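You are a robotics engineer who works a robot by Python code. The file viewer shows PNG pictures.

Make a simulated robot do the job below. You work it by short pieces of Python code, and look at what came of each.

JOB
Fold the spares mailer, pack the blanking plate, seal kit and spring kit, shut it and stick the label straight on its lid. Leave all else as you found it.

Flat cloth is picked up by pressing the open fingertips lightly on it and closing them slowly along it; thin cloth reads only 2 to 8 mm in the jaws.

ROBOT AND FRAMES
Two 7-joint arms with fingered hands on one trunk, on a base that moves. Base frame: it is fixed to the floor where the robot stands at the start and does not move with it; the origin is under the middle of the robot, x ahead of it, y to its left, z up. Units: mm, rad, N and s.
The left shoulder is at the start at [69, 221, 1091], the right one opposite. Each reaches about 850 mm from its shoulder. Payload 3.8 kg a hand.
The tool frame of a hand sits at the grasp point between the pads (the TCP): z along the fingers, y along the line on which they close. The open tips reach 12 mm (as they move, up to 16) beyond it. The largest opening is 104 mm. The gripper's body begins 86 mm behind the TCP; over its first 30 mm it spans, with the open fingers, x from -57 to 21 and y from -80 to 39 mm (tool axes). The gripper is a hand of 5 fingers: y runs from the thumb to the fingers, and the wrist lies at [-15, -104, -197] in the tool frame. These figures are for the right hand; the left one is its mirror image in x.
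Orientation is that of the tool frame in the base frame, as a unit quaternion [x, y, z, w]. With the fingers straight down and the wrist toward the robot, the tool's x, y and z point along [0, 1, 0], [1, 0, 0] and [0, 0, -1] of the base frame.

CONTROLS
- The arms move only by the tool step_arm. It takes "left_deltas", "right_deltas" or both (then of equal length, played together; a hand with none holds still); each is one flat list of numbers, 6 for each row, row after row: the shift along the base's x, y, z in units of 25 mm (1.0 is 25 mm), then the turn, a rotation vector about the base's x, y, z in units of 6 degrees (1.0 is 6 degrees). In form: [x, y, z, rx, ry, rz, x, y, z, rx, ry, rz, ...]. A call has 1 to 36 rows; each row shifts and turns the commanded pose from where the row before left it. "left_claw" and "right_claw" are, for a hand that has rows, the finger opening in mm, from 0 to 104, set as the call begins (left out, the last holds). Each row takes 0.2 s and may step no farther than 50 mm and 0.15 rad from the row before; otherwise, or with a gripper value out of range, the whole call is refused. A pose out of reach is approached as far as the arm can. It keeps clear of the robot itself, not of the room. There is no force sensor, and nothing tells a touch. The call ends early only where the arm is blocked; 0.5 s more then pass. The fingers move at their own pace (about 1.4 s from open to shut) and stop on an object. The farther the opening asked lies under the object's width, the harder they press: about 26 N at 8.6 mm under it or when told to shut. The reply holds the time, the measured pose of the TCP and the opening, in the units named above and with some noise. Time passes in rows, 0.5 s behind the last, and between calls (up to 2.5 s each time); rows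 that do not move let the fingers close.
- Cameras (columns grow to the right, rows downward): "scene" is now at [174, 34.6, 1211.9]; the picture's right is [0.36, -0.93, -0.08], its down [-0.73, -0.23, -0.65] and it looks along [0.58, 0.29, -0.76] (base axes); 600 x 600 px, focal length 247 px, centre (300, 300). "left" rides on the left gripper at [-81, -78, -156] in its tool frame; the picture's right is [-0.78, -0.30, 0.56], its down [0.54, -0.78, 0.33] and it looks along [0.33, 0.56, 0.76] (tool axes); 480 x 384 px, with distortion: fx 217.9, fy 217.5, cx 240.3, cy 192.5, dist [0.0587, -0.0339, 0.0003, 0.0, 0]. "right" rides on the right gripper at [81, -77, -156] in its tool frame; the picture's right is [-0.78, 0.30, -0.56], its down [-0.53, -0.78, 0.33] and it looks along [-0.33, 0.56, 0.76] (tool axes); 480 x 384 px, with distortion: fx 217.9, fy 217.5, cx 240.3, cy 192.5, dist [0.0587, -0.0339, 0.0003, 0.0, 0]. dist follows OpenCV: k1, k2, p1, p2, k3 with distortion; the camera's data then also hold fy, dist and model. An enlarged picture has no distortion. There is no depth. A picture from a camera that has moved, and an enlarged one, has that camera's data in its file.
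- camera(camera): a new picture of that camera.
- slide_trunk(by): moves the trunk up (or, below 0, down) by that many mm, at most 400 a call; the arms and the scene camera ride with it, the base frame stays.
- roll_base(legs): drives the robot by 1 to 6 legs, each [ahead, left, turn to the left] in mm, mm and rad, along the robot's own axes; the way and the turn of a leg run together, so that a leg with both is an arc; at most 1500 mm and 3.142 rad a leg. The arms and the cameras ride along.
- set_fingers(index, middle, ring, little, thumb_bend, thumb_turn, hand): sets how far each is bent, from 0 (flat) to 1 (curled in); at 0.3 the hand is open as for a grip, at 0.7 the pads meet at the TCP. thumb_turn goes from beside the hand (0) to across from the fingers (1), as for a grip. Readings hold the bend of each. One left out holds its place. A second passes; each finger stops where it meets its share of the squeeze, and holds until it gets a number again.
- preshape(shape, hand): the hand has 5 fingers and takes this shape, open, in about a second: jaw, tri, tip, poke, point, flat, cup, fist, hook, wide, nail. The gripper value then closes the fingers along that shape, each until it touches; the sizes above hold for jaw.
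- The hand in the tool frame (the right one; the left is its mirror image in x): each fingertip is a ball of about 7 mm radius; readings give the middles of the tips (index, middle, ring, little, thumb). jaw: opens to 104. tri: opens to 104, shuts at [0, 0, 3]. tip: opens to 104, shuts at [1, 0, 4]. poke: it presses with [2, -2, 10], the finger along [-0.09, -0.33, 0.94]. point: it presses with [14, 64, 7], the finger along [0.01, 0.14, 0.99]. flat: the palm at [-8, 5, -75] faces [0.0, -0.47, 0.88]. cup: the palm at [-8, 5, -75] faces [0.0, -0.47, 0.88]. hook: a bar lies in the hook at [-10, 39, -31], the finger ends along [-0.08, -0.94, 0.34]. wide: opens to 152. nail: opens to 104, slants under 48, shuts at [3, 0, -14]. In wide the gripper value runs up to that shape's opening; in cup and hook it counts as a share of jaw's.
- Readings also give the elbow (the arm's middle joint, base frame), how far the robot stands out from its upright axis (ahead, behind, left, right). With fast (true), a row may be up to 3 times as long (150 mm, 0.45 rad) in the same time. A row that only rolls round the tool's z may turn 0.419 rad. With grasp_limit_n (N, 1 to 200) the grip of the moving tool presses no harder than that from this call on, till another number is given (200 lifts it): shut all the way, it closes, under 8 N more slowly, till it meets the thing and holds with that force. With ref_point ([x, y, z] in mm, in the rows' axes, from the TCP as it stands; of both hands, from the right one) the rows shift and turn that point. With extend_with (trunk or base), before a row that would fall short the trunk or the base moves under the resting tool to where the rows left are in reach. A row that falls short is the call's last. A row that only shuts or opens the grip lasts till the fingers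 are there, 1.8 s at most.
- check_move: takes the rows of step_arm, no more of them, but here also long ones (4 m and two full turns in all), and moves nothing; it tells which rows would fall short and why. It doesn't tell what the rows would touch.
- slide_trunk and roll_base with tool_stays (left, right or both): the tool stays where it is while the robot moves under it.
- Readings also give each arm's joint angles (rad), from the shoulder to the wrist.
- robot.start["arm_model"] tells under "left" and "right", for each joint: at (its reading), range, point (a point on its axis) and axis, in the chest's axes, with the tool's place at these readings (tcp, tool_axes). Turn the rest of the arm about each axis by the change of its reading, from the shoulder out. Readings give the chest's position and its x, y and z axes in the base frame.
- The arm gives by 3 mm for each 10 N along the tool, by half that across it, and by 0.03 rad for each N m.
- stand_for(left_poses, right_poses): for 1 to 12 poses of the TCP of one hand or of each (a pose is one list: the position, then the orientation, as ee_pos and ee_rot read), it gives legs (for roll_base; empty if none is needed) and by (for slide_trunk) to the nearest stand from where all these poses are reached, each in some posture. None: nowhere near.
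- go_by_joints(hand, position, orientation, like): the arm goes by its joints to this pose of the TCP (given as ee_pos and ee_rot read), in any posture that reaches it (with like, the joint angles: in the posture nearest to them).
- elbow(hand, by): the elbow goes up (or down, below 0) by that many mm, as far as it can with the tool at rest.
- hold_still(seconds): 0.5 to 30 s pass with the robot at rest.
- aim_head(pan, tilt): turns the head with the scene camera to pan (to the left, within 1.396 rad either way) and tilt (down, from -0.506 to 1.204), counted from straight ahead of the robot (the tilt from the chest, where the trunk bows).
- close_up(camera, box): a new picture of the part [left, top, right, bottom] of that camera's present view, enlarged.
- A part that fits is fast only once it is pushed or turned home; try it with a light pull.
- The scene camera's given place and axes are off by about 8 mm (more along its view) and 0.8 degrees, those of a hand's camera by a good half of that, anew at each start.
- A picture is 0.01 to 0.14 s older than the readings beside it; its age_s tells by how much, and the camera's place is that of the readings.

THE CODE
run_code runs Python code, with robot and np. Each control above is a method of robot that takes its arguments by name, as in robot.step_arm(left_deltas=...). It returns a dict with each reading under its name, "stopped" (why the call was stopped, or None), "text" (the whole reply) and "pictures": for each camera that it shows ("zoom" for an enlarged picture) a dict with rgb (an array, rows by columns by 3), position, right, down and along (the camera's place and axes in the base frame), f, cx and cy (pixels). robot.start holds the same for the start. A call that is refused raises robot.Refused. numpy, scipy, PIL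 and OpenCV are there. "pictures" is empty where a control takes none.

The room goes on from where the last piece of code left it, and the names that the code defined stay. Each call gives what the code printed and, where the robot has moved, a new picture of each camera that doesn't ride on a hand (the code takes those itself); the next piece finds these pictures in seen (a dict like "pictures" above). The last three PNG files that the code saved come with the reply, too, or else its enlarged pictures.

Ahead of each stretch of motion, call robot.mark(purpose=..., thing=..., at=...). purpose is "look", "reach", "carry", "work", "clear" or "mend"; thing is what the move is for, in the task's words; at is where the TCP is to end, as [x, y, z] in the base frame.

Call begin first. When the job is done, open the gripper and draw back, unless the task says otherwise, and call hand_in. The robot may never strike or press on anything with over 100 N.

Request:
begin()

```text
The code runs in /workdir/runs/start0.
t: 0.0
left_ee_pos: [345.8, 487.3, 990.7]
left_ee_rot: [0.707, 0.707, 0.001, -0.001]
left_grip_width: 103.8
left_shape: jaw
left_bend: [0.3, 0.3, 0.3, 0.3, 0.3, 0.97]
left_fingertips: [[-6.2, 57.9, 2.7], [10.8, 58.9, 4.2], [28.2, 60.2, 0.0], [42.8, 57.3, -19.8], [0.0, -58.4, 1.7]]
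left_joint angles: [-0.099, 0.904, 1.133, 2.173, 1.302, -1.833, -0.017]
left_elbow: [33.2, 467.9, 933.1]
right_ee_pos: [449.7, 83.8, 1020.7]
right_ee_rot: [0.707, 0.707, 0.0, 0.0]
right_grip_width: 103.5
right_shape: jaw
right_bend: [0.3, 0.3, 0.3, 0.3, 0.3, 0.97]
right_fingertips: [[6.3, 57.9, 3.2], [-11.2, 58.4, 4.0], [-27.7, 59.5, 0.2], [-43.0, 56.9, -18.2], [0.0, -59.7, 1.0]]
right_joint angles: [1.782, 0.152, -1.201, 1.854, -2.152, 1.941, -1.674]
right_elbow: [359.1, -238.5, 1100.6]
trunk travel left (down, up): [-175.0, 281.0]
robot x, y, heading: [-0.8, -2.2, -0.003]
stands out: [525.0, 331.0, 549.0, 303.0]
chest position: [30.2, 0.8, 1099.3]
chest axes: [[0.9785, 0.0, -0.2061], [0.0, 1.0, -0.0001], [0.2061, 0.0001, 0.9785]]
head pan, tilt: [0.374, 0.672]
at 0 s; pictures: scene
```

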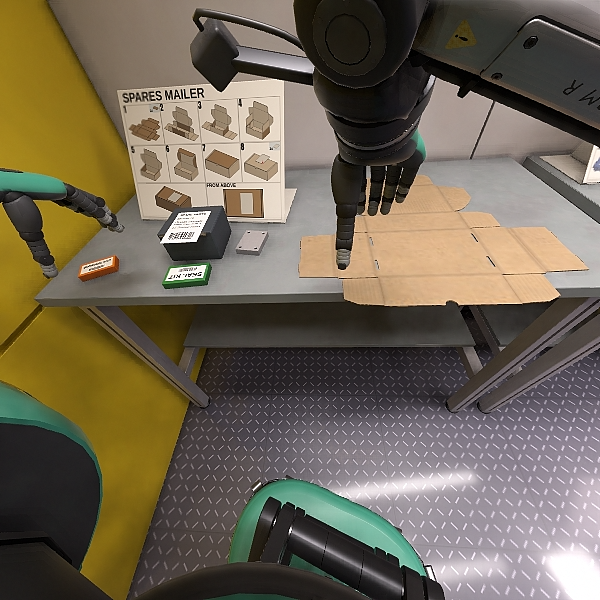

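```python
import os
from PIL import Image
print(robot.start.keys())
print(robot.start['arm_model'])
def save(p,name):
    Image.fromarray(np.asarray(p['rgb']).astype(np.uint8)).save(name)
r=robot.close_up(camera='scene',box=[110,75,300,235]); print(r['text']); save(r['pictures']['zoom'],'a.png')
r=robot.close_up(camera='scene',box=[290,120,600,330]); save(r['pictures']['zoom'],'b.png')
r=robot.close_up(camera='scene',box=[60,180,290,310]); save(r['pictures']['zoom'],'c.png')
print({k:v for k,v in r['pictures']['zoom'].items() if k!='rgb'})
```

```text
dict_keys(['stopped', 'text', 't', 'left_ee_pos', 'left_ee_rot', 'left_grip_width', 'left_shape', 'left_bend', 'left_fingertips', 'left_joint angles', 'left_elbow', 'right_ee_pos', 'right_ee_rot', 'right_grip_width', 'right_shape', 'right_bend', 'right_fingertips', 'right_joint angles', 'right_elbow', 'trunk travel left (down, up)', 'robot x, y, heading', 'stands out', 'chest position', 'chest axes', 'head pan, tilt', 'pictures', 'arm_model'])
{'left': {'at': [-0.09948, 0.90356, 1.13307, 2.17259, 1.30149, -1.8319, -0.01798], 'range': [[-1.15192, 2.96706], [-0.40143, 2.56563], [-2.56563, 2.56563], [0.03491, 2.51327], [-2.86234, 2.86234], [-2.00713, 2.00713], [-3.00197, 3.00197]], 'point': [[39.7, 151.9, 0.2], [39.7, 220.9, 0.2], [34.3, 289.8, -53.7], [36.3, 466.9, -159.9], [89.3, 497.3, -69.5], [187.6, 501.1, 130.7], [229.0, 501.1, 94.5]], 'axis': [[0.0, -1.0, -0.0001], [0.9951, 0.0, -0.0991], [0.0613, -0.7856, 0.6157], [0.8683, -0.2622, -0.4211], [-0.4405, -0.0172, -0.8976], [0.0111, -0.9998, 0.0137], [-0.7535, 0.0006, 0.6574]], 'slides': [False, False, False, False, False, False, False], 'tcp': [330.4, 486.0, -40.8], 'tool_axes': [[0.0007, 1.0, -0.0002], [0.9785, -0.0006, 0.2062], [0.2062, -0.0003, -0.9785]]}, 'right': {'at':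 [1.78146, 0.15167, -1.20079, 1.85319, -2.15147, 1.94116, -1.67377], 'range': [[-1.15192, 2.96706], [-0.40143, 2.56563], [-2.56563, 2.56563], [0.03491, 2.51327], [-2.86234, 2.86234], [-2.00713, 2.00713], [-3.00197, 3.00197]], 'point': [[39.7, -152.2, 0.2], [39.7, -221.3, 0.2], [124.4, -234.5, 18.3], [323.8, -238.1, 71.9], [329.8, -137.5, 113.6], [283.0, 69.3, 182.8], [324.4, 69.3, 146.6]], 'axis': [[0.0, -1.0, -0.0001], [0.2093, 0.0001, -0.9778], [0.9666, -0.1512, 0.2069], [-0.2486, -0.3576, 0.9002], [-0.2098, 0.9272, 0.3104], [-0.6543, 0.1028, -0.7492], [0.7532, 0.0003, -0.6578]], 'slides': [False, False, False, False, False, False, False], 'tcp': [425.8, 84.3, 11.3], 'tool_axes': [[-0.0002, 1.0, 0.0002], [0.9786, 0.0001, 0.2057], [0.2057, 0.0003, -0.9786]]}}
3.16 times; it has an f, cx and cy of its own
{'position': array([ 174. ,   34.6, 1211.9]), 'right': array([ 0.3575, -0.9309, -0.0752]), 'down': array([-0.7281, -0.2274, -0.6467]), 'along': array([ 0.5849,  0.2859, -0.759 ]), 'f': 645.5, 'cx': 626.1, 'cy': 443.5, 'age_s': 0.111}
at 0 s; pictures: a.png, b.png, c.png
```

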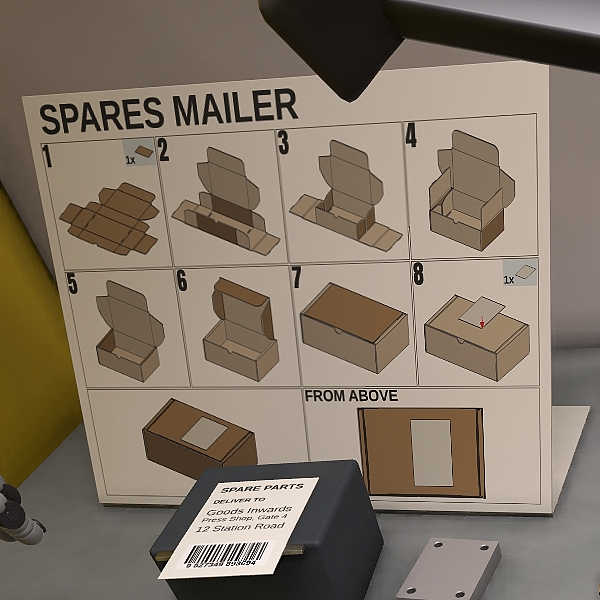

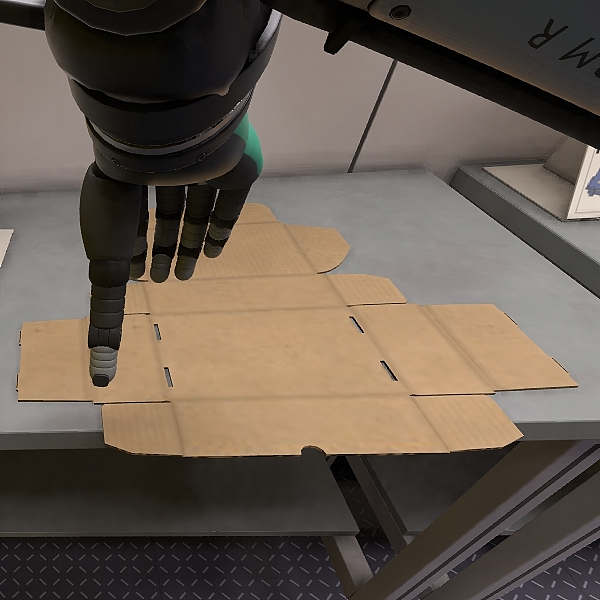

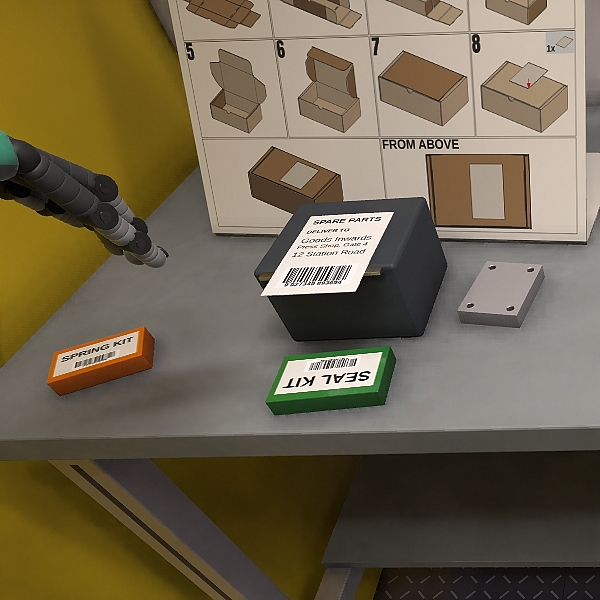

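```python
r=robot.close_up(camera='scene',box=[120,105,205,165]); save(r['pictures']['zoom'],'a.png')
r=robot.close_up(camera='scene',box=[195,100,285,165]); save(r['pictures']['zoom'],'b.png')
r=robot.close_up(camera='scene',box=[125,140,215,220]); save(r['pictures']['zoom'],'c.png')
```

```text
at 0 s; pictures: a.png, b.png, c.png
```

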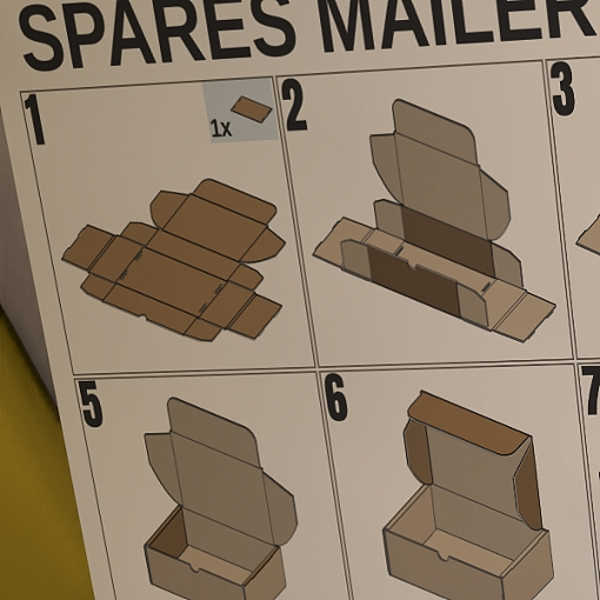

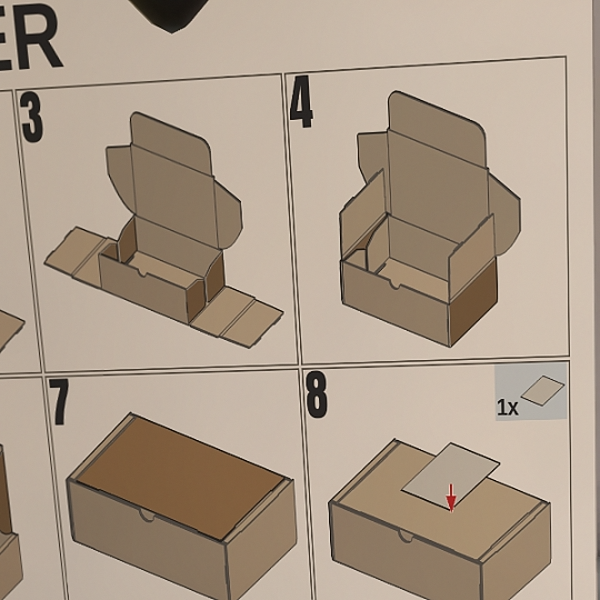

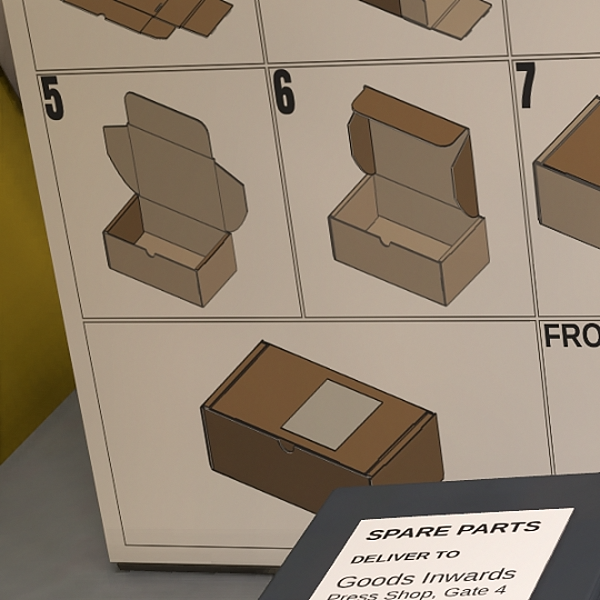

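```python
r=robot.close_up(camera='scene',box=[200,138,290,228]); save(r['pictures']['zoom'],'a.png')
r=robot.camera(camera='left'); L0=r['pictures']['left']; save(L0,'b.png')
r=robot.camera(camera='right'); R0=r['pictures']['right']; save(R0,'c.png')
print({k:v for k,v in L0.items() if k!='rgb'})
print({k:v for k,v in R0.items() if k!='rgb'})
```

```text
{'position': array([ 267.3,  405.5, 1145.3]), 'right': array([-0.2975, -0.7757, -0.5567]), 'down': array([-0.7761,  0.5361, -0.3323]), 'along': array([ 0.5561,  0.3332, -0.7613]), 'f': 217.9, 'cx': 240.3, 'cy': 192.5, 'fy': 217.5, 'dist': array([ 0.0587, -0.0339,  0.0003,  0.    ,  0.    ]), 'model': 'radial', 'age_s': 0.125}
{'position': array([ 372.3,  166.1, 1178.5]), 'right': array([ 0.2965, -0.7762,  0.5564]), 'down': array([-0.7771, -0.5347, -0.3319]), 'along': array([ 0.5551, -0.334 , -0.7618]), 'f': 217.9, 'cx': 240.3, 'cy': 192.5, 'fy': 217.5, 'dist': array([ 0.0587, -0.0339,  0.0003,  0.    ,  0.    ]), 'model': 'radial', 'age_s': 0.121}
at 0 s; pictures: a.png, b.png, c.png
```

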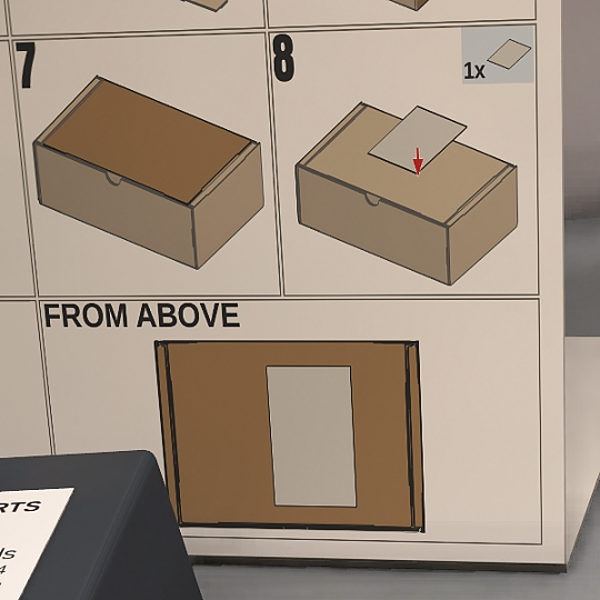

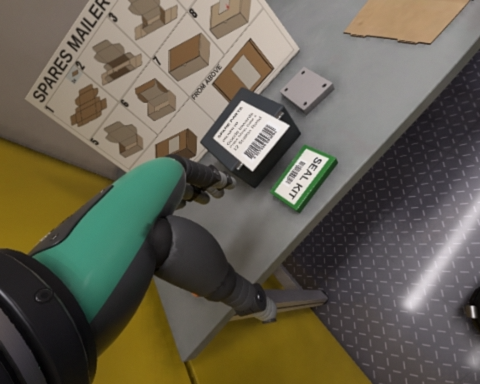

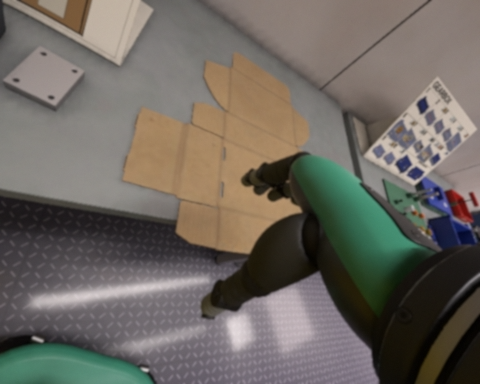

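```python
import cv2
from scipy.spatial.transform import Rotation as Rot
np.set_printoptions(precision=1,suppress=True,linewidth=160)
def ray(p,u,v):
    f=p['f'];fy=p.get('fy',f)
    x=(u-p['cx'])/f;y=(v-p['cy'])/fy
    if 'dist' in p and p['dist'] is not None:
        K=np.array([[f,0,p['cx']],[0,fy,p['cy']],[0,0,1.]])
        x,y=cv2.undistortPoints(np.array([[[u,v]]],float),K,np.array(p['dist'],float))[0,0]
    d=x*np.array(p['right'])+y*np.array(p['down'])+np.array(p['along'])
    return np.array(p['position'],float),d/np.linalg.norm(d)
def onz(p,u,v,z):
    o,d=ray(p,u,v);return o+d*(z-o[2])/d[2]
def onplane(p,u,v,P,n):
    o,d=ray(p,u,v);n=np.array(n,float);return o+d*((np.array(P)-o)@n)/(d@n)
def tri(*obs):
    A=np.zeros((3,3));b=np.zeros(3);rs=[]
    for p,u,v in obs:
        o,d=ray(p,u,v);M=np.eye(3)-np.outer(d,d);A+=M;b+=M@o;rs.append((o,M))
    X=np.linalg.solve(A,b)
    return X,[round(float(np.linalg.norm(M@(X-o))),1) for o,M in rs]
def proj(p,X):
    X=np.atleast_2d(np.array(X,float))-np.array(p['position'])
    z=X@np.array(p['along']);x=X@np.array(p['right'])/z;y=X@np.array(p['down'])/z
    if 'dist' in p and p['dist'] is not None:
        k1,k2,p1,p2,k3=p['dist'];r2=x*x+y*y;s=1+k1*r2+k2*r2*r2+k3*r2**3
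        x,y=x*s+2*p1*x*y+p2*(r2+2*x*x),y*s+p1*(r2+2*y*y)+2*p2*x*y
    return np.stack([x*p['f']+p['cx'],y*p.get('fy',p['f'])+p['cy']],1)
def zoom(cam,box,name=None):
    r=robot.close_up(camera=cam,box=[int(b) for b in box]);p=r['pictures']['zoom']
    if name: save(p,name)
    return p
def shot(cam,name=None):
    p=robot.camera(camera=cam)['pictures'][cam]
    if name: save(p,name)
    return p
S0=robot.start['pictures']['scene']
Z1=zoom('scene',[290,210,400,320],'a.png')
Z2=zoom('right',[110,90,290,270],'b.png')
Z3=zoom('left',[340,0,480,100],'c.png')
print(Z2['rgb'].shape,Z3['rgb'].shape)
```

```text
(384, 480, 3) (384, 480, 3)
at 0 s; pictures: a.png, b.png, c.png
```

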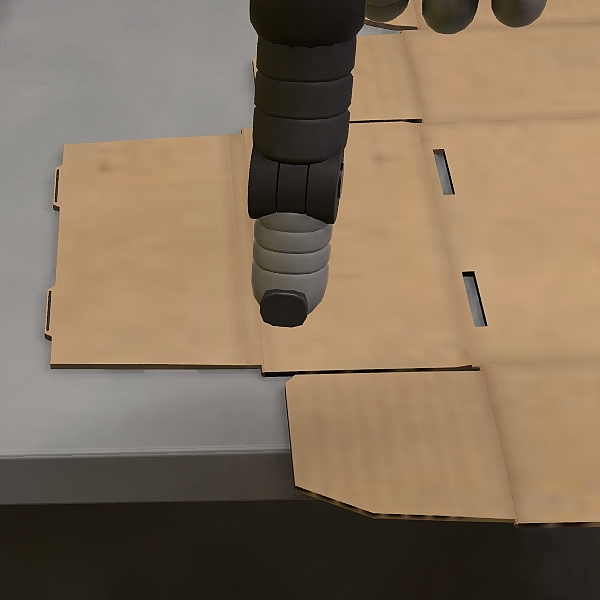

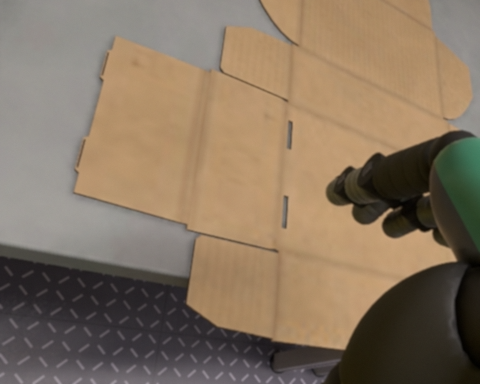

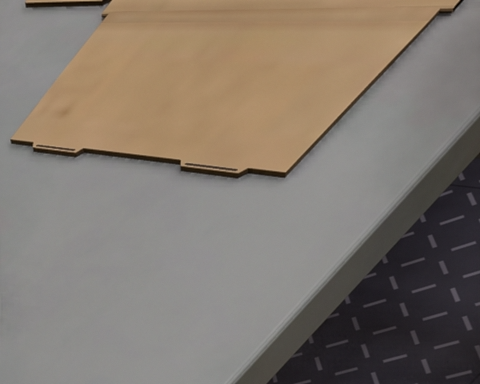

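```python
print(tri((Z1,50.5,364),(Z2,74,192),(Z3,286,172)))
print(tri((Z1,64,144),(Z2,115,36.5),(Z3,10,140)))
print(tri((Z1,262,372),(Z2,187,229)))
print(tri((Z1,516,519),(Z2,274,340)))
print(tri((Z1,295,486),(Z2,187,302)))
print(tri((Z2,74,192),(Z3,286,172)),tri((Z2,115,36.5),(Z3,10,140)))
Z4=zoom('scene',[440,200,600,320],'a.png')
Z5=zoom('scene',[380,160,500,280],'b.png')
Z6=zoom('right',[180,40,330,170],'c.png')
```

```text
(array([514.7, 199.6, 843.8]), [3.2, 2.3, 1.8])
(array([649.1, 246.3, 843.5]), [4.9, 3.8, 2.3])
(array([537.1, 121. , 841.4]), [2.8, 2.8])
(array([493.7,  19.1, 840.5]), [2.4, 2.4])
(array([487.4,  94.7, 839.2]), [2.2, 2.2])
(array([512.5, 201.1, 845. ]), [1.0, 1.0]) (array([643.7, 248.4, 846.2]), [1.1, 1.1])
at 0 s; pictures: a.png, b.png, c.png
```

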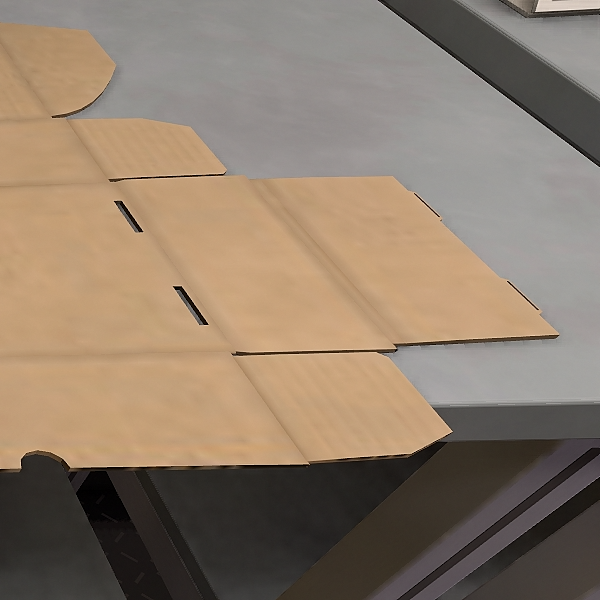

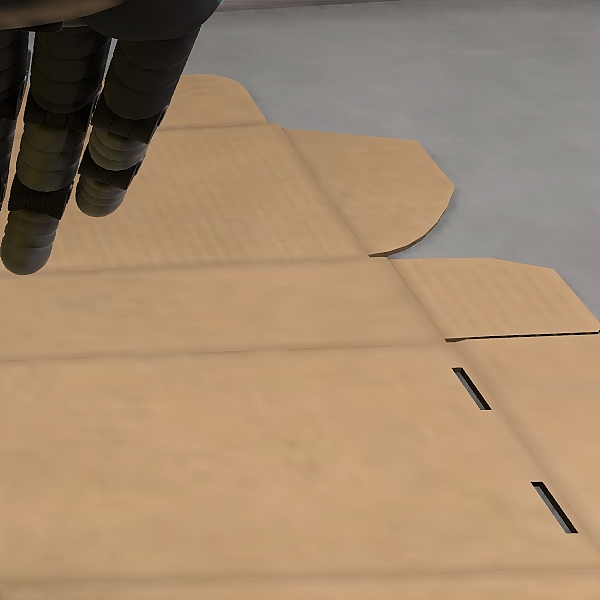

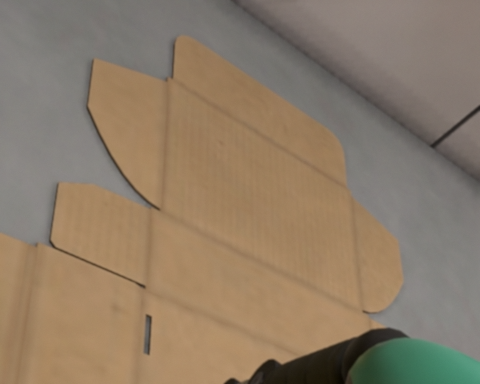

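```python
def ortho(p,z,xr,yr,s=1.0,name=None,grid=50,M=None):
    # image: up=+x, left=+y
    xs=np.arange(xr[1],xr[0],-1/s);ys=np.arange(yr[1],yr[0],-1/s)
    X,Y=np.meshgrid(xs,ys,indexing='ij')
    P=np.stack([X.ravel(),Y.ravel(),np.full(X.size,z)],1)
    if M is not None: P=M(P)
    uv=proj(p,P).astype(np.float32)
    im=cv2.remap(np.asarray(p['rgb']).astype(np.uint8),uv[:,0].reshape(X.shape)-0.0,uv[:,1].reshape(X.shape)-0.0,cv2.INTER_CUBIC)
    if grid:
        ov=im.copy()
        for x in np.arange(np.ceil(xr[0]/grid)*grid,xr[1],grid):
            r=int(round((xr[1]-x)*s));cv2.line(ov,(0,r),(im.shape[1],r),(0,255,255),1);cv2.putText(im,str(int(x)),(2,r-2),0,0.4,(255,255,0),1);cv2.putText(ov,str(int(x)),(2,r-2),0,0.4,(255,255,0),1)
        for y in np.arange(np.ceil(yr[0]/grid)*grid,yr[1],grid):
            c=int(round((yr[1]-y)*s));cv2.line(ov,(c,0),(c,im.shape[0]),(0,255,255),1);cv2.putText(im,str(int(y)),(c+2,12),0,0.4,(255,255,0),1);cv2.putText(ov,str(int(y)),(c+2,12),0,0.4,(255,255,0),1)
        im=cv2.addWeighted(im,0.7,ov,0.3,0)
    if name: Image.fromarray(im).save(name)
    return im
Zs=zoom('scene',[290,90,600,400])
ortho(Zs,843,(350,1050),(-450,300),1.3,'a.png')
Zr=zoom('right',[100,30,370,270])
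ortho(Zr,843,(350,1050),(-450,300),1.3,'b.png')
ortho(S0,840,(300,1200),(-700,900),0.7,'c.png',grid=100);
```

```text
at 0 s; pictures: a.png, b.png, c.png
```

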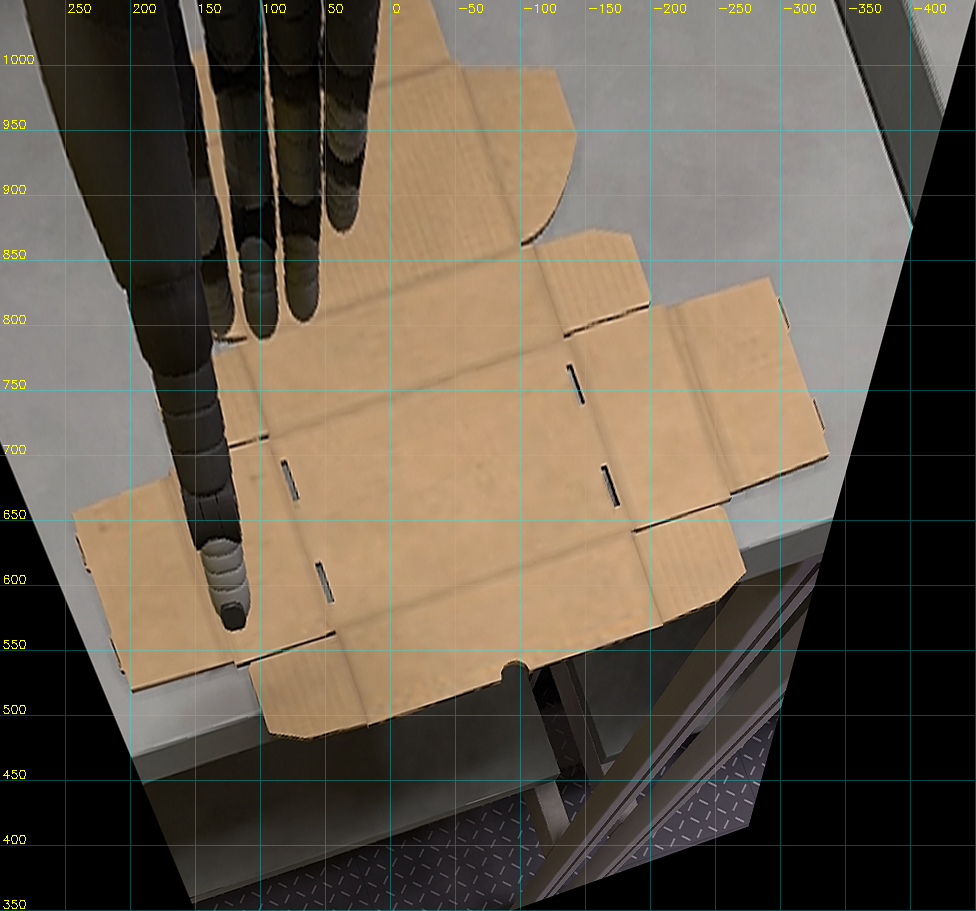

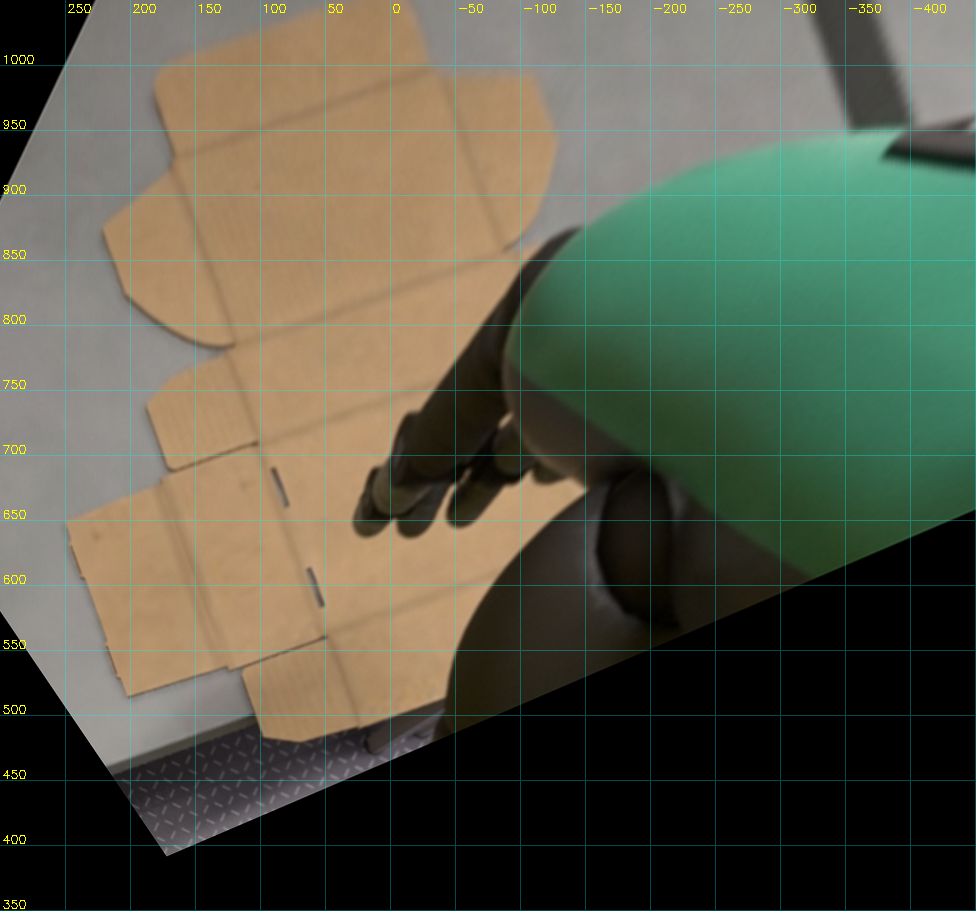

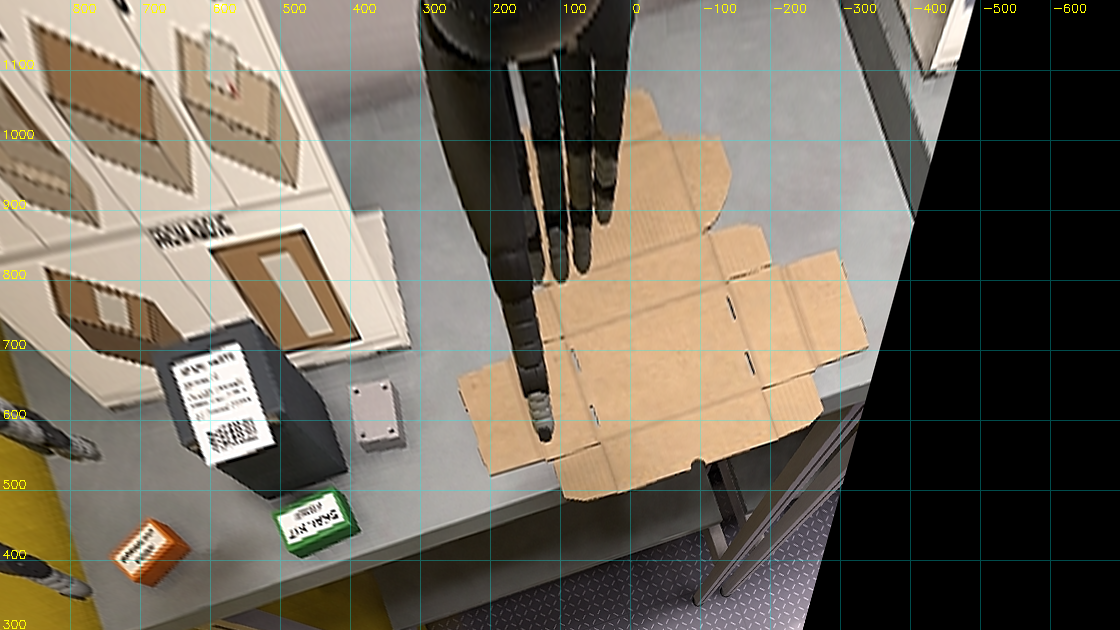

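```python
TH=np.radians(19.1);C0=np.array([675.,-44.,0])
def mk(C,th):
    R=Rot.from_euler('z',th).as_matrix()
    return (lambda P: np.array(P,float)@R.T+C),(lambda P:(np.array(P,float)-C)@R)
B2W,W2B=mk(C0,TH)
ortho(Zs,843,(-190,400),(-310,310),1.7,'a.png',grid=20,M=B2W)
ortho(Zr,843,(-190,400),(-310,310),1.7,'b.png',grid=20,M=B2W);
```

```text
at 0 s; pictures: a.png, b.png
```

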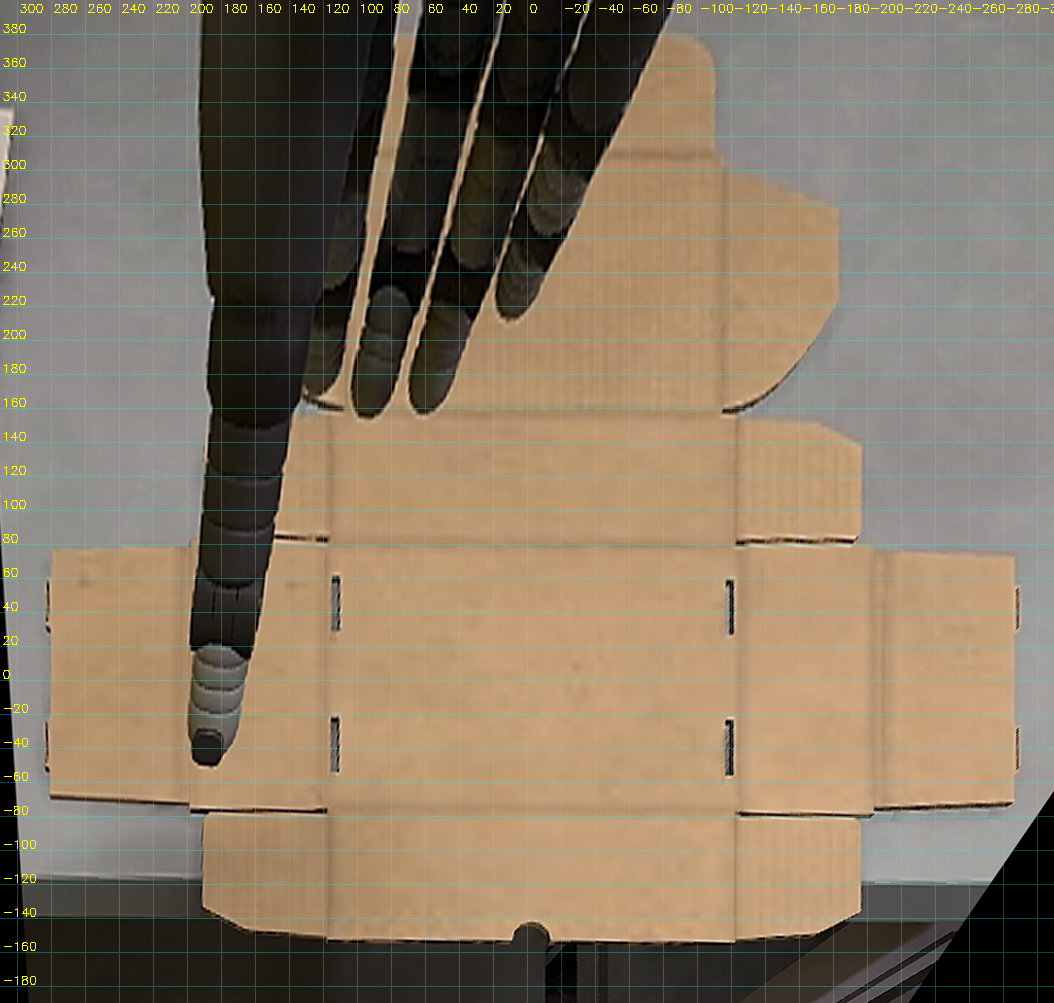

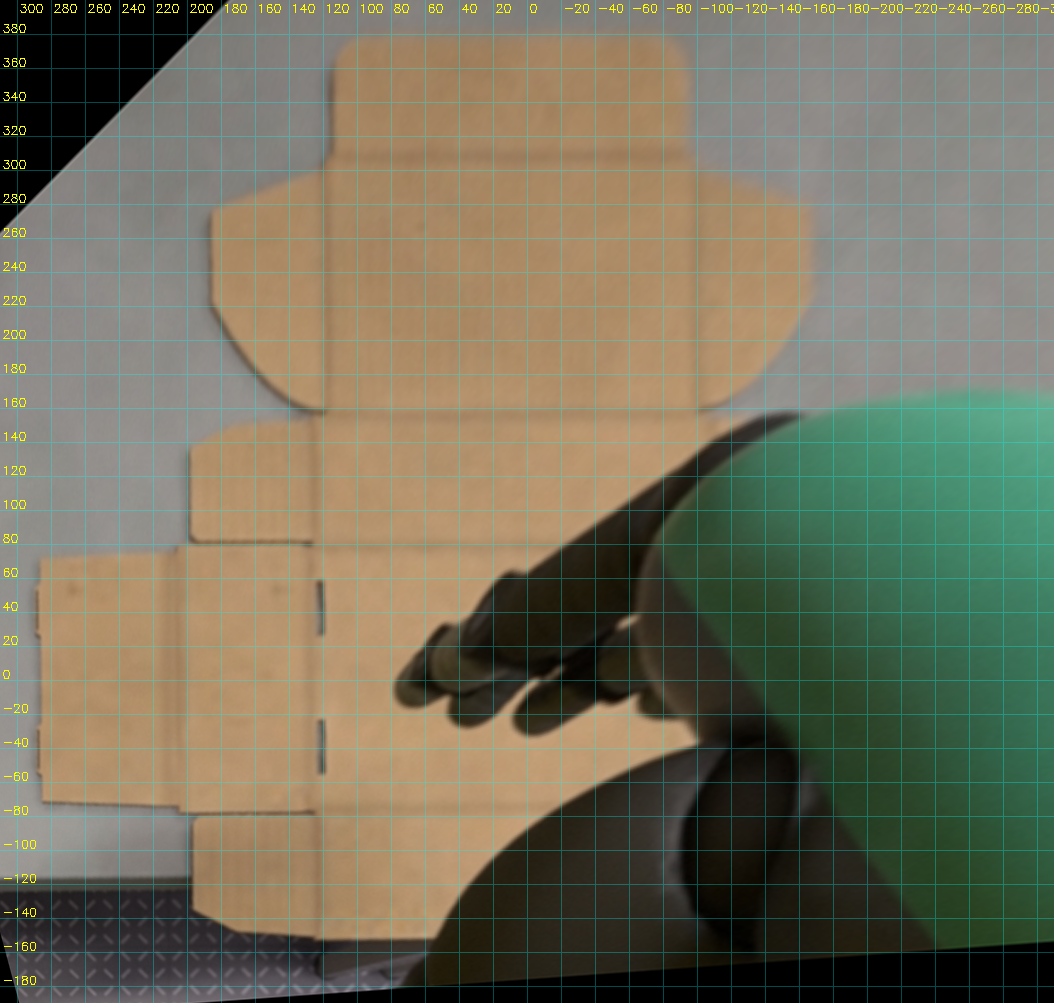

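```python
Za=zoom('scene',[0,160,130,290],'a.png')
Zb=zoom('scene',[150,190,280,300],'b.png')
Zc=zoom('left',[185,55,345,215],'c.png')
print(onz(S0,290,480,250),onz(S0,290,480,150),onz(S0,200,405,0),onz(S0,455,410,0))
```

```text
[205.9 158.6 250. ] [209.2 171.5 150. ] [332.7 718.    0. ] [ 711.6 -406.9    0. ]
at 0 s; pictures: a.png, b.png, c.png
```

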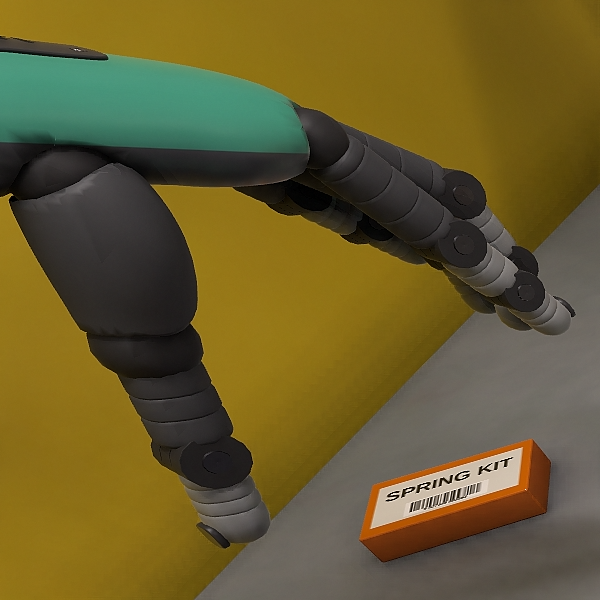

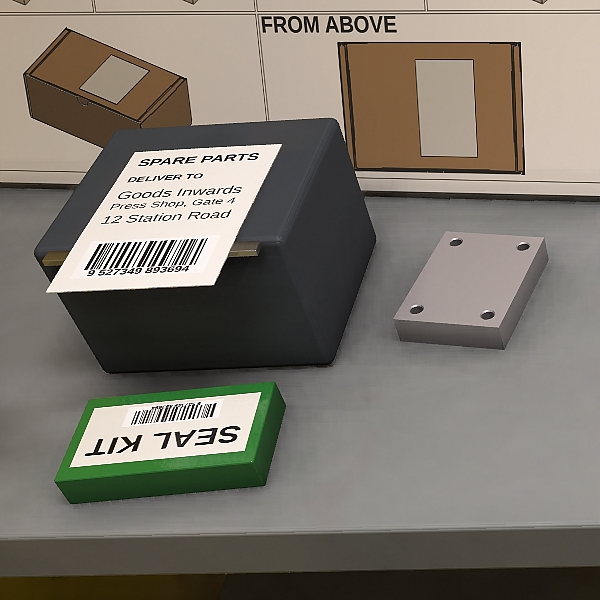

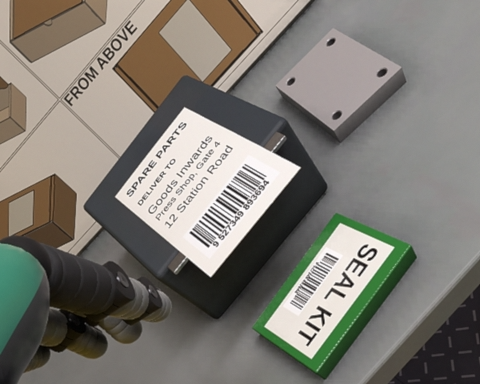

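```python
def T(name,*o):
    X,e=tri(*o);print(name,X,W2B(X),e);return X
lab=[T('label FL',(Zb,46,292),(Zc,213,277)),T('label FR',(Zb,214,285),(Zc,301,167)),T('label BR',(Zb,281,144),(Zc,186,107)),T('label BL',(Zb,133,151),(Zc,115,191))]
print([np.linalg.norm(lab[i]-lab[(i+1)%4]).round(1) for i in range(4)])
T('peel R',(Zb,257,249),(Zc,284,137));T('peel L',(Zb,44,260),(Zc,176,272))
pl=[T('plate FL',(Zb,394,319),(Zc,335,134)),T('plate FR',(Zb,504,326),(Zc,403,67)),T('plate BR',(Zb,546,237),(Zc,334,28)),T('plate BL',(Zb,445,232),(Zc,276,88))]
print([np.linalg.norm(pl[i]-pl[(i+1)%4]).round(1) for i in range(4)])
sk=[T('seal FL',(Zb,54,479),(Zc,323,374)),T('seal FR',(Zb,261,460),(Zc,414,248)),T('seal BR',(Zb,276,381),(Zc,337,213)),T('seal BL',(Zb,86,399),(Zc,253,328))]
print([np.linalg.norm(sk[i]-sk[(i+1)%4]).round(1) for i in range(4)])
T('disp bot FR',(Zb,333,365),(Zc,327,188));T('disp bot FL',(Zb,107,373),(Zc,219,317))
for uv in [(360,540),(521,490),(533,440),(372,484)]: print(W2B(onz(Za,*uv,860)))
print(W2B(onz(Za,384,562,840)),W2B(onz(Za,547,511,840)))
Zd=zoom('scene',[25,250,75,300],'a.png');Ze=zoom('scene',[90,200,140,250],'b.png');Zf=zoom('right',[180,270,260,334],'c.png')
```

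```text
label FL [451.1 474.3 921.6] [-42.  563.1 921.6] [2.7, 2.7]
label FR [479.1 403.5 919.5] [-38.7 487.  919.5] [2.2, 2.2]
label BR [588.5 442.3 919.6] [ 77.3 487.8 919.6] [2.9, 2.9]
label BL [560.4 512.1 923.9] [ 73.7 563.  923.9] [1.3, 1.3]
[np.float64(76.2), np.float64(116.1), np.float64(75.4), np.float64(115.7)]
peel R [508.3 401.7 918. ] [-11.7 475.7 918. ] [3.0, 3.0]
peel L [471.4 494.1 920.7] [-16.3 575.1 920.7] [2.8, 2.8]
plate FL [547.2 372.4 854. ] [ 15.5 435.3 854. ] [3.6, 3.6]
plate FR [558.6 314.3 853.5] [  7.3 376.7 853.5] [3.3, 3.3]
plate BR [634.9 327.1 853.6] [ 83.5 363.8 853.6] [3.1, 3.1]
plate BL [624.2 384.8 853.6] [ 92.3 421.8 853.6] [3.3, 3.3]
[np.float64(59.2), np.float64(77.3), np.float64(58.7), np.float64(78.0)]
seal FL [393.3 456.2 864.8] [-102.5  564.9  864.8] [2.9, 2.9]
seal FR [436.5 377.6 856.4] [-87.4 476.4 856.4] [4.0, 4.0]
seal BR [485.4 401.  858.6] [-33.5 482.6 858.6] [2.6, 2.6]
seal BL [444.6 482.2 862.6] [-45.5 572.6 862.6] [2.0, 2.0]
[np.float64(90.2), np.float64(54.2), np.float64(90.9), np.float64(57.6)]
disp bot FR [520.5 396.8 841.5] [ -1.8 467.1 841.5] [2.1, 2.1]
disp bot FL [477.1 505.4 847. ] [ -7.3 583.9 847. ] [1.6, 1.6]
[-64.6 779.3 860. ]
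[-31.7 713.7 860. ]
[  8.1 729.1 860. ]
[-22.8 800.3 860. ]
[-59.7 785.8 840. ] [-25.5 716.7 840. ]
at 0 s; pictures: a.png, b.png, c.png
```

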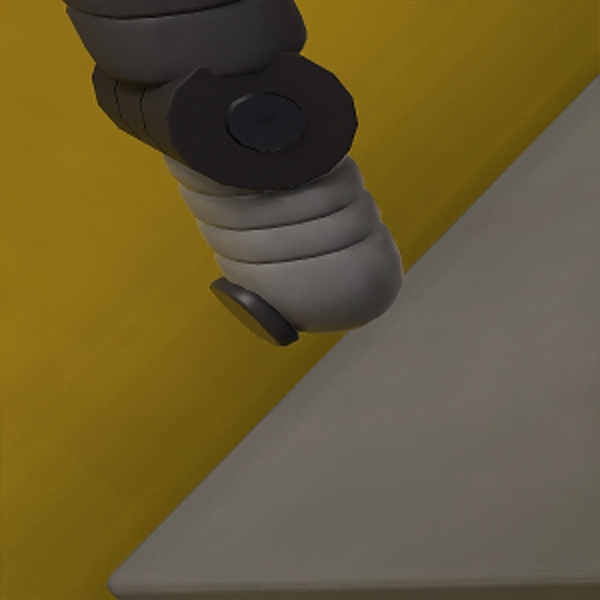

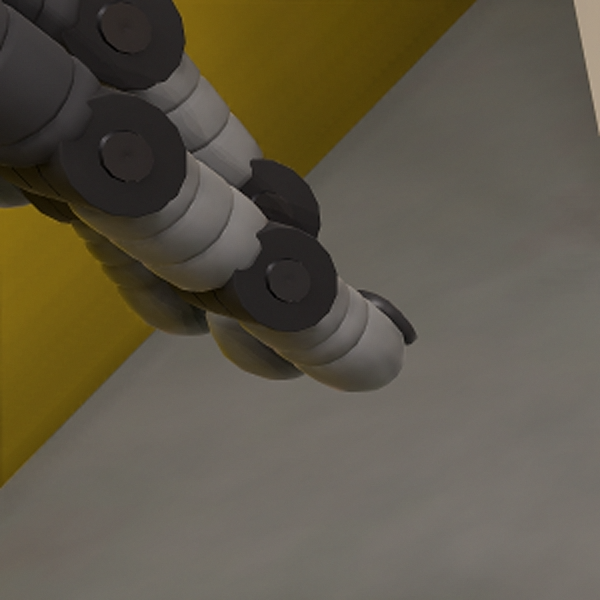

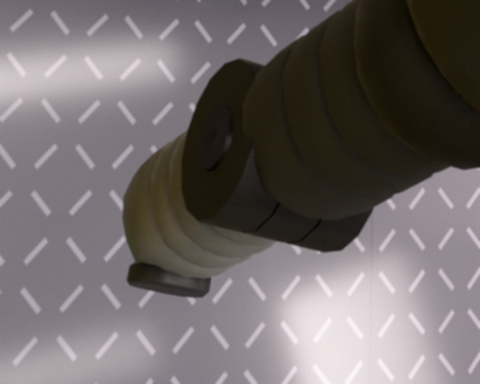

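```python
st=robot.start
RL=Rot.from_quat(st['left_ee_rot']).as_matrix();PL=np.array(st['left_ee_pos'])
def tl(p,u,v,x):
    return (onplane(p,u,v,PL+RL@np.array([x,0,0]),RL[:,0])-PL)@RL
for n,p,u,v,x in [('tip',Ze,357,345,-6),('DIP',Ze,287,280,-17),('PIP',Ze,126,155,-18),('MCP',Za,322,140,-12),('thtip',Zd,338,268,0),('thIP',Zd,265,120,-11),('thMCP',Za,145,345,-2),('thCMC',Za,65,180,-5),('back',Za,150,70,-5),('back2',Za,280,97,-5)]:
    print(n,tl(p,u,v,x))
AM=st['arm_model']
def rotm(a,t):
    a=np.array(a,float);a/=np.linalg.norm(a);K=np.array([[0,-a[2],a[1]],[a[2],0,-a[0]],[-a[1],a[0],0]])
    return np.eye(3)+np.sin(t)*K+(1-np.cos(t))*K@K
def fk(h,q):
    m=AM[h];R=np.eye(3);t=np.zeros(3);pts=[];axs=[]
    for i in range(7):
        p=np.array(m['point'][i]);a=np.array(m['axis'][i])
        pts.append(R@p+t);axs.append(R@a)
        Ri=rotm(a,q[i]-m['at'][i]);t=R@(p-Ri@p)+t;R=R@Ri
    return R@np.array(m['tcp'])+t,R@np.array(m['tool_axes']).T,np.array(pts),np.array(axs)
for h in ['left','right']:
    P,R,pts,axs=fk(h,st[h+'_joint angles'])
    CA=np.array(st['chest axes']).T;CP=np.array(st['chest position'])
    print(h,CA@P+CP,st[h+'_ee_pos']);print(pts@CA.T+CP)
    print('in tool',(pts[4:]-P)@R, np.round(axs[4:]@R*100))
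    P,R,pts,axs=fk(h,np.zeros(7));print(P,pts,np.round(axs*100))
print(st['text'][-600:])
```

```text
tip [-6.  60.   3.6]
DIP [-17.   51.6 -14.2]
PIP [-18.   43.4 -38. ]
MCP [-12.   30.4 -79.8]
thtip [ -0.  -58.7   2.1]
thIP [-11.  -54.9 -21. ]
thMCP [ -2.  -42.6 -52.9]
thCMC [ -5.  -27.5 -95.7]
back [  -5.     8.1 -109.5]
back2 [ -5.   31.7 -91.6]
left [345.  486.6 991.4] [345.8, 487.3, 990.7]
[[  69.1  152.7 1091.3]
 [  69.1  221.7 1091.3]
 [  52.7  290.6 1039.7]
 [  32.9  467.8  935.4]
 [ 103.3  498.1 1013. ]
 [ 240.7  501.7 1188.7]
 [ 273.7  501.7 1144.7]]
in tool [[  11.3 -241.7  -21.5]
 [  15.  -104.4 -197.3]
 [  15.   -71.3 -153.3]] [[  -2.  -62.   79.]
 [-100.    1.   -1.]
 [  -0.  -60.  -80.]]
[   4.3  206.1 -840.3] [[  39.7  151.9    0.2]
 [  39.7  220.9    0.2]
 [  39.7  221.   -87.4]
 [  69.2  221.  -291.8]
 [  39.6  221.  -396.8]
 [  39.6  221.  -619.9]
 [  39.6  221.1 -674.9]] [[   0. -100.   -0.]
 [ 100.   -0.    0.]
 [  -0.   -0.  100.]
 [   0. -100.   -0.]
 [  -0.   -0.  100.]
 [   0. -100.   -0.]
 [  -0.   -0.  100.]]
right [ 449.2   85.  1022.8] [449.7, 83.8, 1020.7]
[[  69.1 -151.4 1091.3]
 [  69.1 -220.5 1091.3]
 [ 155.7 -233.7 1091.6]
 [ 361.8 -237.4 1103.1]
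 [ 376.2 -136.8 1142.6]
 [ 344.6   70.  1219.9]
 [ 377.7   70.1 1176. ]]
in tool [[-221.8  -73.  -119.9]
 [ -14.9 -104.5 -197.2]
 [ -15.   -71.4 -153.3]] [[ 93. -14. -35.]
 [ 10. -79.  60.]
 [  0.  60.  80.]]
[   4.7 -206.4 -840.2] [[  39.7 -152.2    0.2]
 [  39.7 -221.3    0.2]
 [  39.7 -221.3  -87.4]
 [  69.4 -221.2 -291.8]
 [  39.7 -221.3 -396.8]
 [  39.8 -221.3 -619.8]
 [  39.9 -221.3 -674.8]] [[   0. -100.   -0.]
 [-100.    0.   -0.]
 [   0.    0. -100.]
 [  -0. -100.   -0.]
 [   0.    0. -100.]
 [  -0. -100.   -0.]
 [   0.    0. -100.]]
0, 0.0]
right_grip_width: 103.5
right_shape: jaw
right_bend: [0.3, 0.3, 0.3, 0.3, 0.3, 0.97]
right_fingertips: [[6.3, 57.9, 3.2], [-11.2, 58.4, 4.0], [-27.7, 59.5, 0.2], [-43.0, 56.9, -18.2], [0.0, -59.7, 1.0]]
right_joint angles: [1.782, 0.152, -1.201, 1.854, -2.152, 1.941, -1.674]
right_elbow: [359.1, -238.5, 1100.6]
trunk travel left (down, up): [-175.0, 281.0]
robot x, y, heading: [-0.8, -2.2, -0.003]
stands out: [525.0, 331.0, 549.0, 303.0]
chest position: [30.2, 0.8, 1099.3]
chest axes: [[0.9785, 0.0, -0.2061], [0.0, 1.0, -0.0001], [0.2061, 0.0001, 0.9785]]
head pan, tilt: [0.374, 0.672]
at 0 s; pictures: none, as the robot has not moved
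```

```python
LAST={}
def upd(r,show=True):
    global LAST
    for k,v in r.items():
        if k not in('text','pictures'): LAST[k]=v
    if show:
        print('t',r.get('t'),'stopped',r.get('stopped'))
        for h in('left','right'):
            if h+'_ee_pos' in r: print(' ',h,W2B(r[h+'_ee_pos'])-[0,0,ZT],'grip',r.get(h+'_grip_width'),'q',r.get(h+'_joint angles'))
    return r
ZT=840.
upd(st,False)
goal=B2W([-470,0,0])[:2];x,y,hd=st['robot x, y, heading']
phi=TH-hd;D=goal-[x,y]
a=-(hd+phi/2);vv=np.array([[np.cos(a),-np.sin(a)],[np.sin(a),np.cos(a)]])@D*(phi/2)/np.sin(phi/2)
print(goal,vv,phi)
robot.mark(purpose='reach',thing='spares mailer blank',at=[float(t) for t in B2W([-20,84,1120])])
r=upd(robot.roll_base(legs=[[float(vv[0]),float(vv[1]),float(phi)]]));print(r['robot x, y, heading'],r['pictures'].keys())
r=upd(robot.slide_trunk(by=100))
r=upd(robot.aim_head(pan=0.0,tilt=0.85));print(r['text'])
```

```text
[ 230.9 -197.8] [ 197.3 -232.1] 0.33635788713091697
t 2.6 stopped None
  left [-120.5  484.1  150.7] grip 103.8 q [-0.099, 0.902, 1.133, 2.171, 1.3, -1.831, -0.019]
  right [-16.9  82.  182.4] grip 103.5 q [1.782, 0.152, -1.201, 1.854, -2.15, 1.941, -1.674]
[234.8, -194.9, 0.331] dict_keys([])
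t 4.3 stopped None
  left [-121.1  485.5  249.5] grip 103.8 q [0.028, 0.862, 0.908, 2.11, 1.145, -1.883, -0.051]
  right [-17.2  83.2 281.4] grip 103.5 q [1.918, 0.218, -1.473, 1.761, -1.937, 1.651, -1.634]
t 5.6 stopped None
  left [-121.8  485.   249.9] grip 103.8 q [0.03, 0.866, 0.908, 2.11, 1.147, -1.883, -0.051]
  right [-17.3  83.2 281.1] grip 103.5 q [1.92, 0.22, -1.473, 1.763, -1.937, 1.655, -1.632]
t: 5.6
left_ee_pos: [401.2, 374.4, 1089.9]
left_ee_rot: [0.581, 0.814, -0.003, 0.0]
left_grip_width: 103.8
left_shape: jaw
left_bend: [0.3, 0.3, 0.3, 0.3, 0.3, 0.97]
left_fingertips: [[-6.2, 57.9, 2.7], [10.8, 58.9, 4.2], [28.2, 60.2, 0.0], [42.8, 57.3, -19.8], [0.0, -58.4, 1.7]]
left_joint angles: [0.03, 0.866, 0.908, 2.11, 1.147, -1.883, -0.051]
left_elbow: [130.2, 249.5, 1027.4]
right_ee_pos: [631.4, 28.9, 1121.1]
right_ee_rot: [0.581, 0.814, -0.002, 0.001]
right_grip_width: 103.5
right_shape: jaw
right_bend: [0.3, 0.3, 0.3, 0.3, 0.3, 0.97]
right_fingertips: [[6.3, 57.9, 3.2], [-11.2, 58.4, 4.0], [-27.7, 59.5, 0.2], [-43.0, 56.9, -18.2], [0.0, -59.7, 1.0]]
right_joint angles: [1.92, 0.22, -1.473, 1.763, -1.937, 1.655, -1.632]
right_elbow: [620.3, -335.3, 1276.6]
trunk travel left (down, up): [-275.0, 181.0]
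robot x, y, heading: [234.5, -194.7, 0.331]
stands out: [525.0, 372.0, 549.0, 314.0]
chest position: [230.2, -199.3, 1203.6]
chest axes: [[0.9414, 0.3258, -0.0876], [-0.327, 0.945, -0.0001], [0.0827, 0.0288, 0.9962]]
head pan, tilt: [0.002, 0.852]
at 6 s; pictures: scene
```

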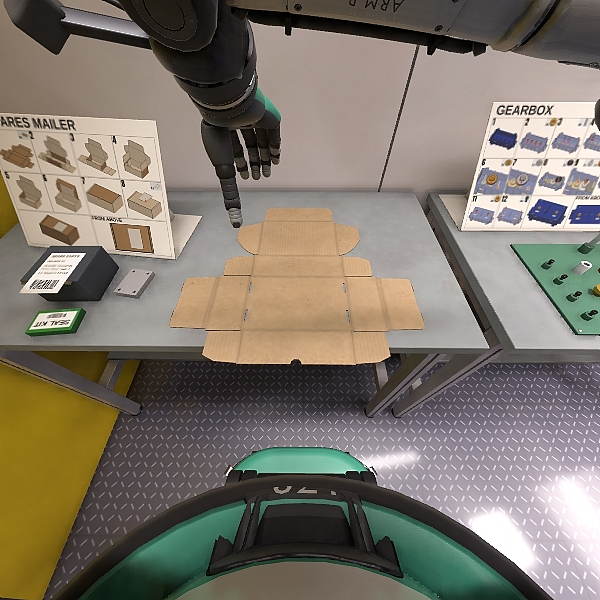

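```python
S1=seen['scene'];print({k:v for k,v in S1.items() if k!='rgb'})
A1=zoom('scene',[160,240,300,380],'a.png');A2=zoom('scene',[295,240,435,380],'b.png');A3=zoom('scene',[200,130,370,300],'c.png')
ST1=dict(LAST)
```

```text
{'position': array([ 348.6, -158. , 1317. ]), 'right': array([ 0.3, -0.9,  0. ]), 'down': array([-0.8, -0.3, -0.6]), 'along': array([ 0.6,  0.2, -0.8]), 'f': 247.4, 'cx': 300.0, 'cy': 300.0, 'age_s': 0.113}
at 6 s; pictures: a.png, b.png, c.png
```

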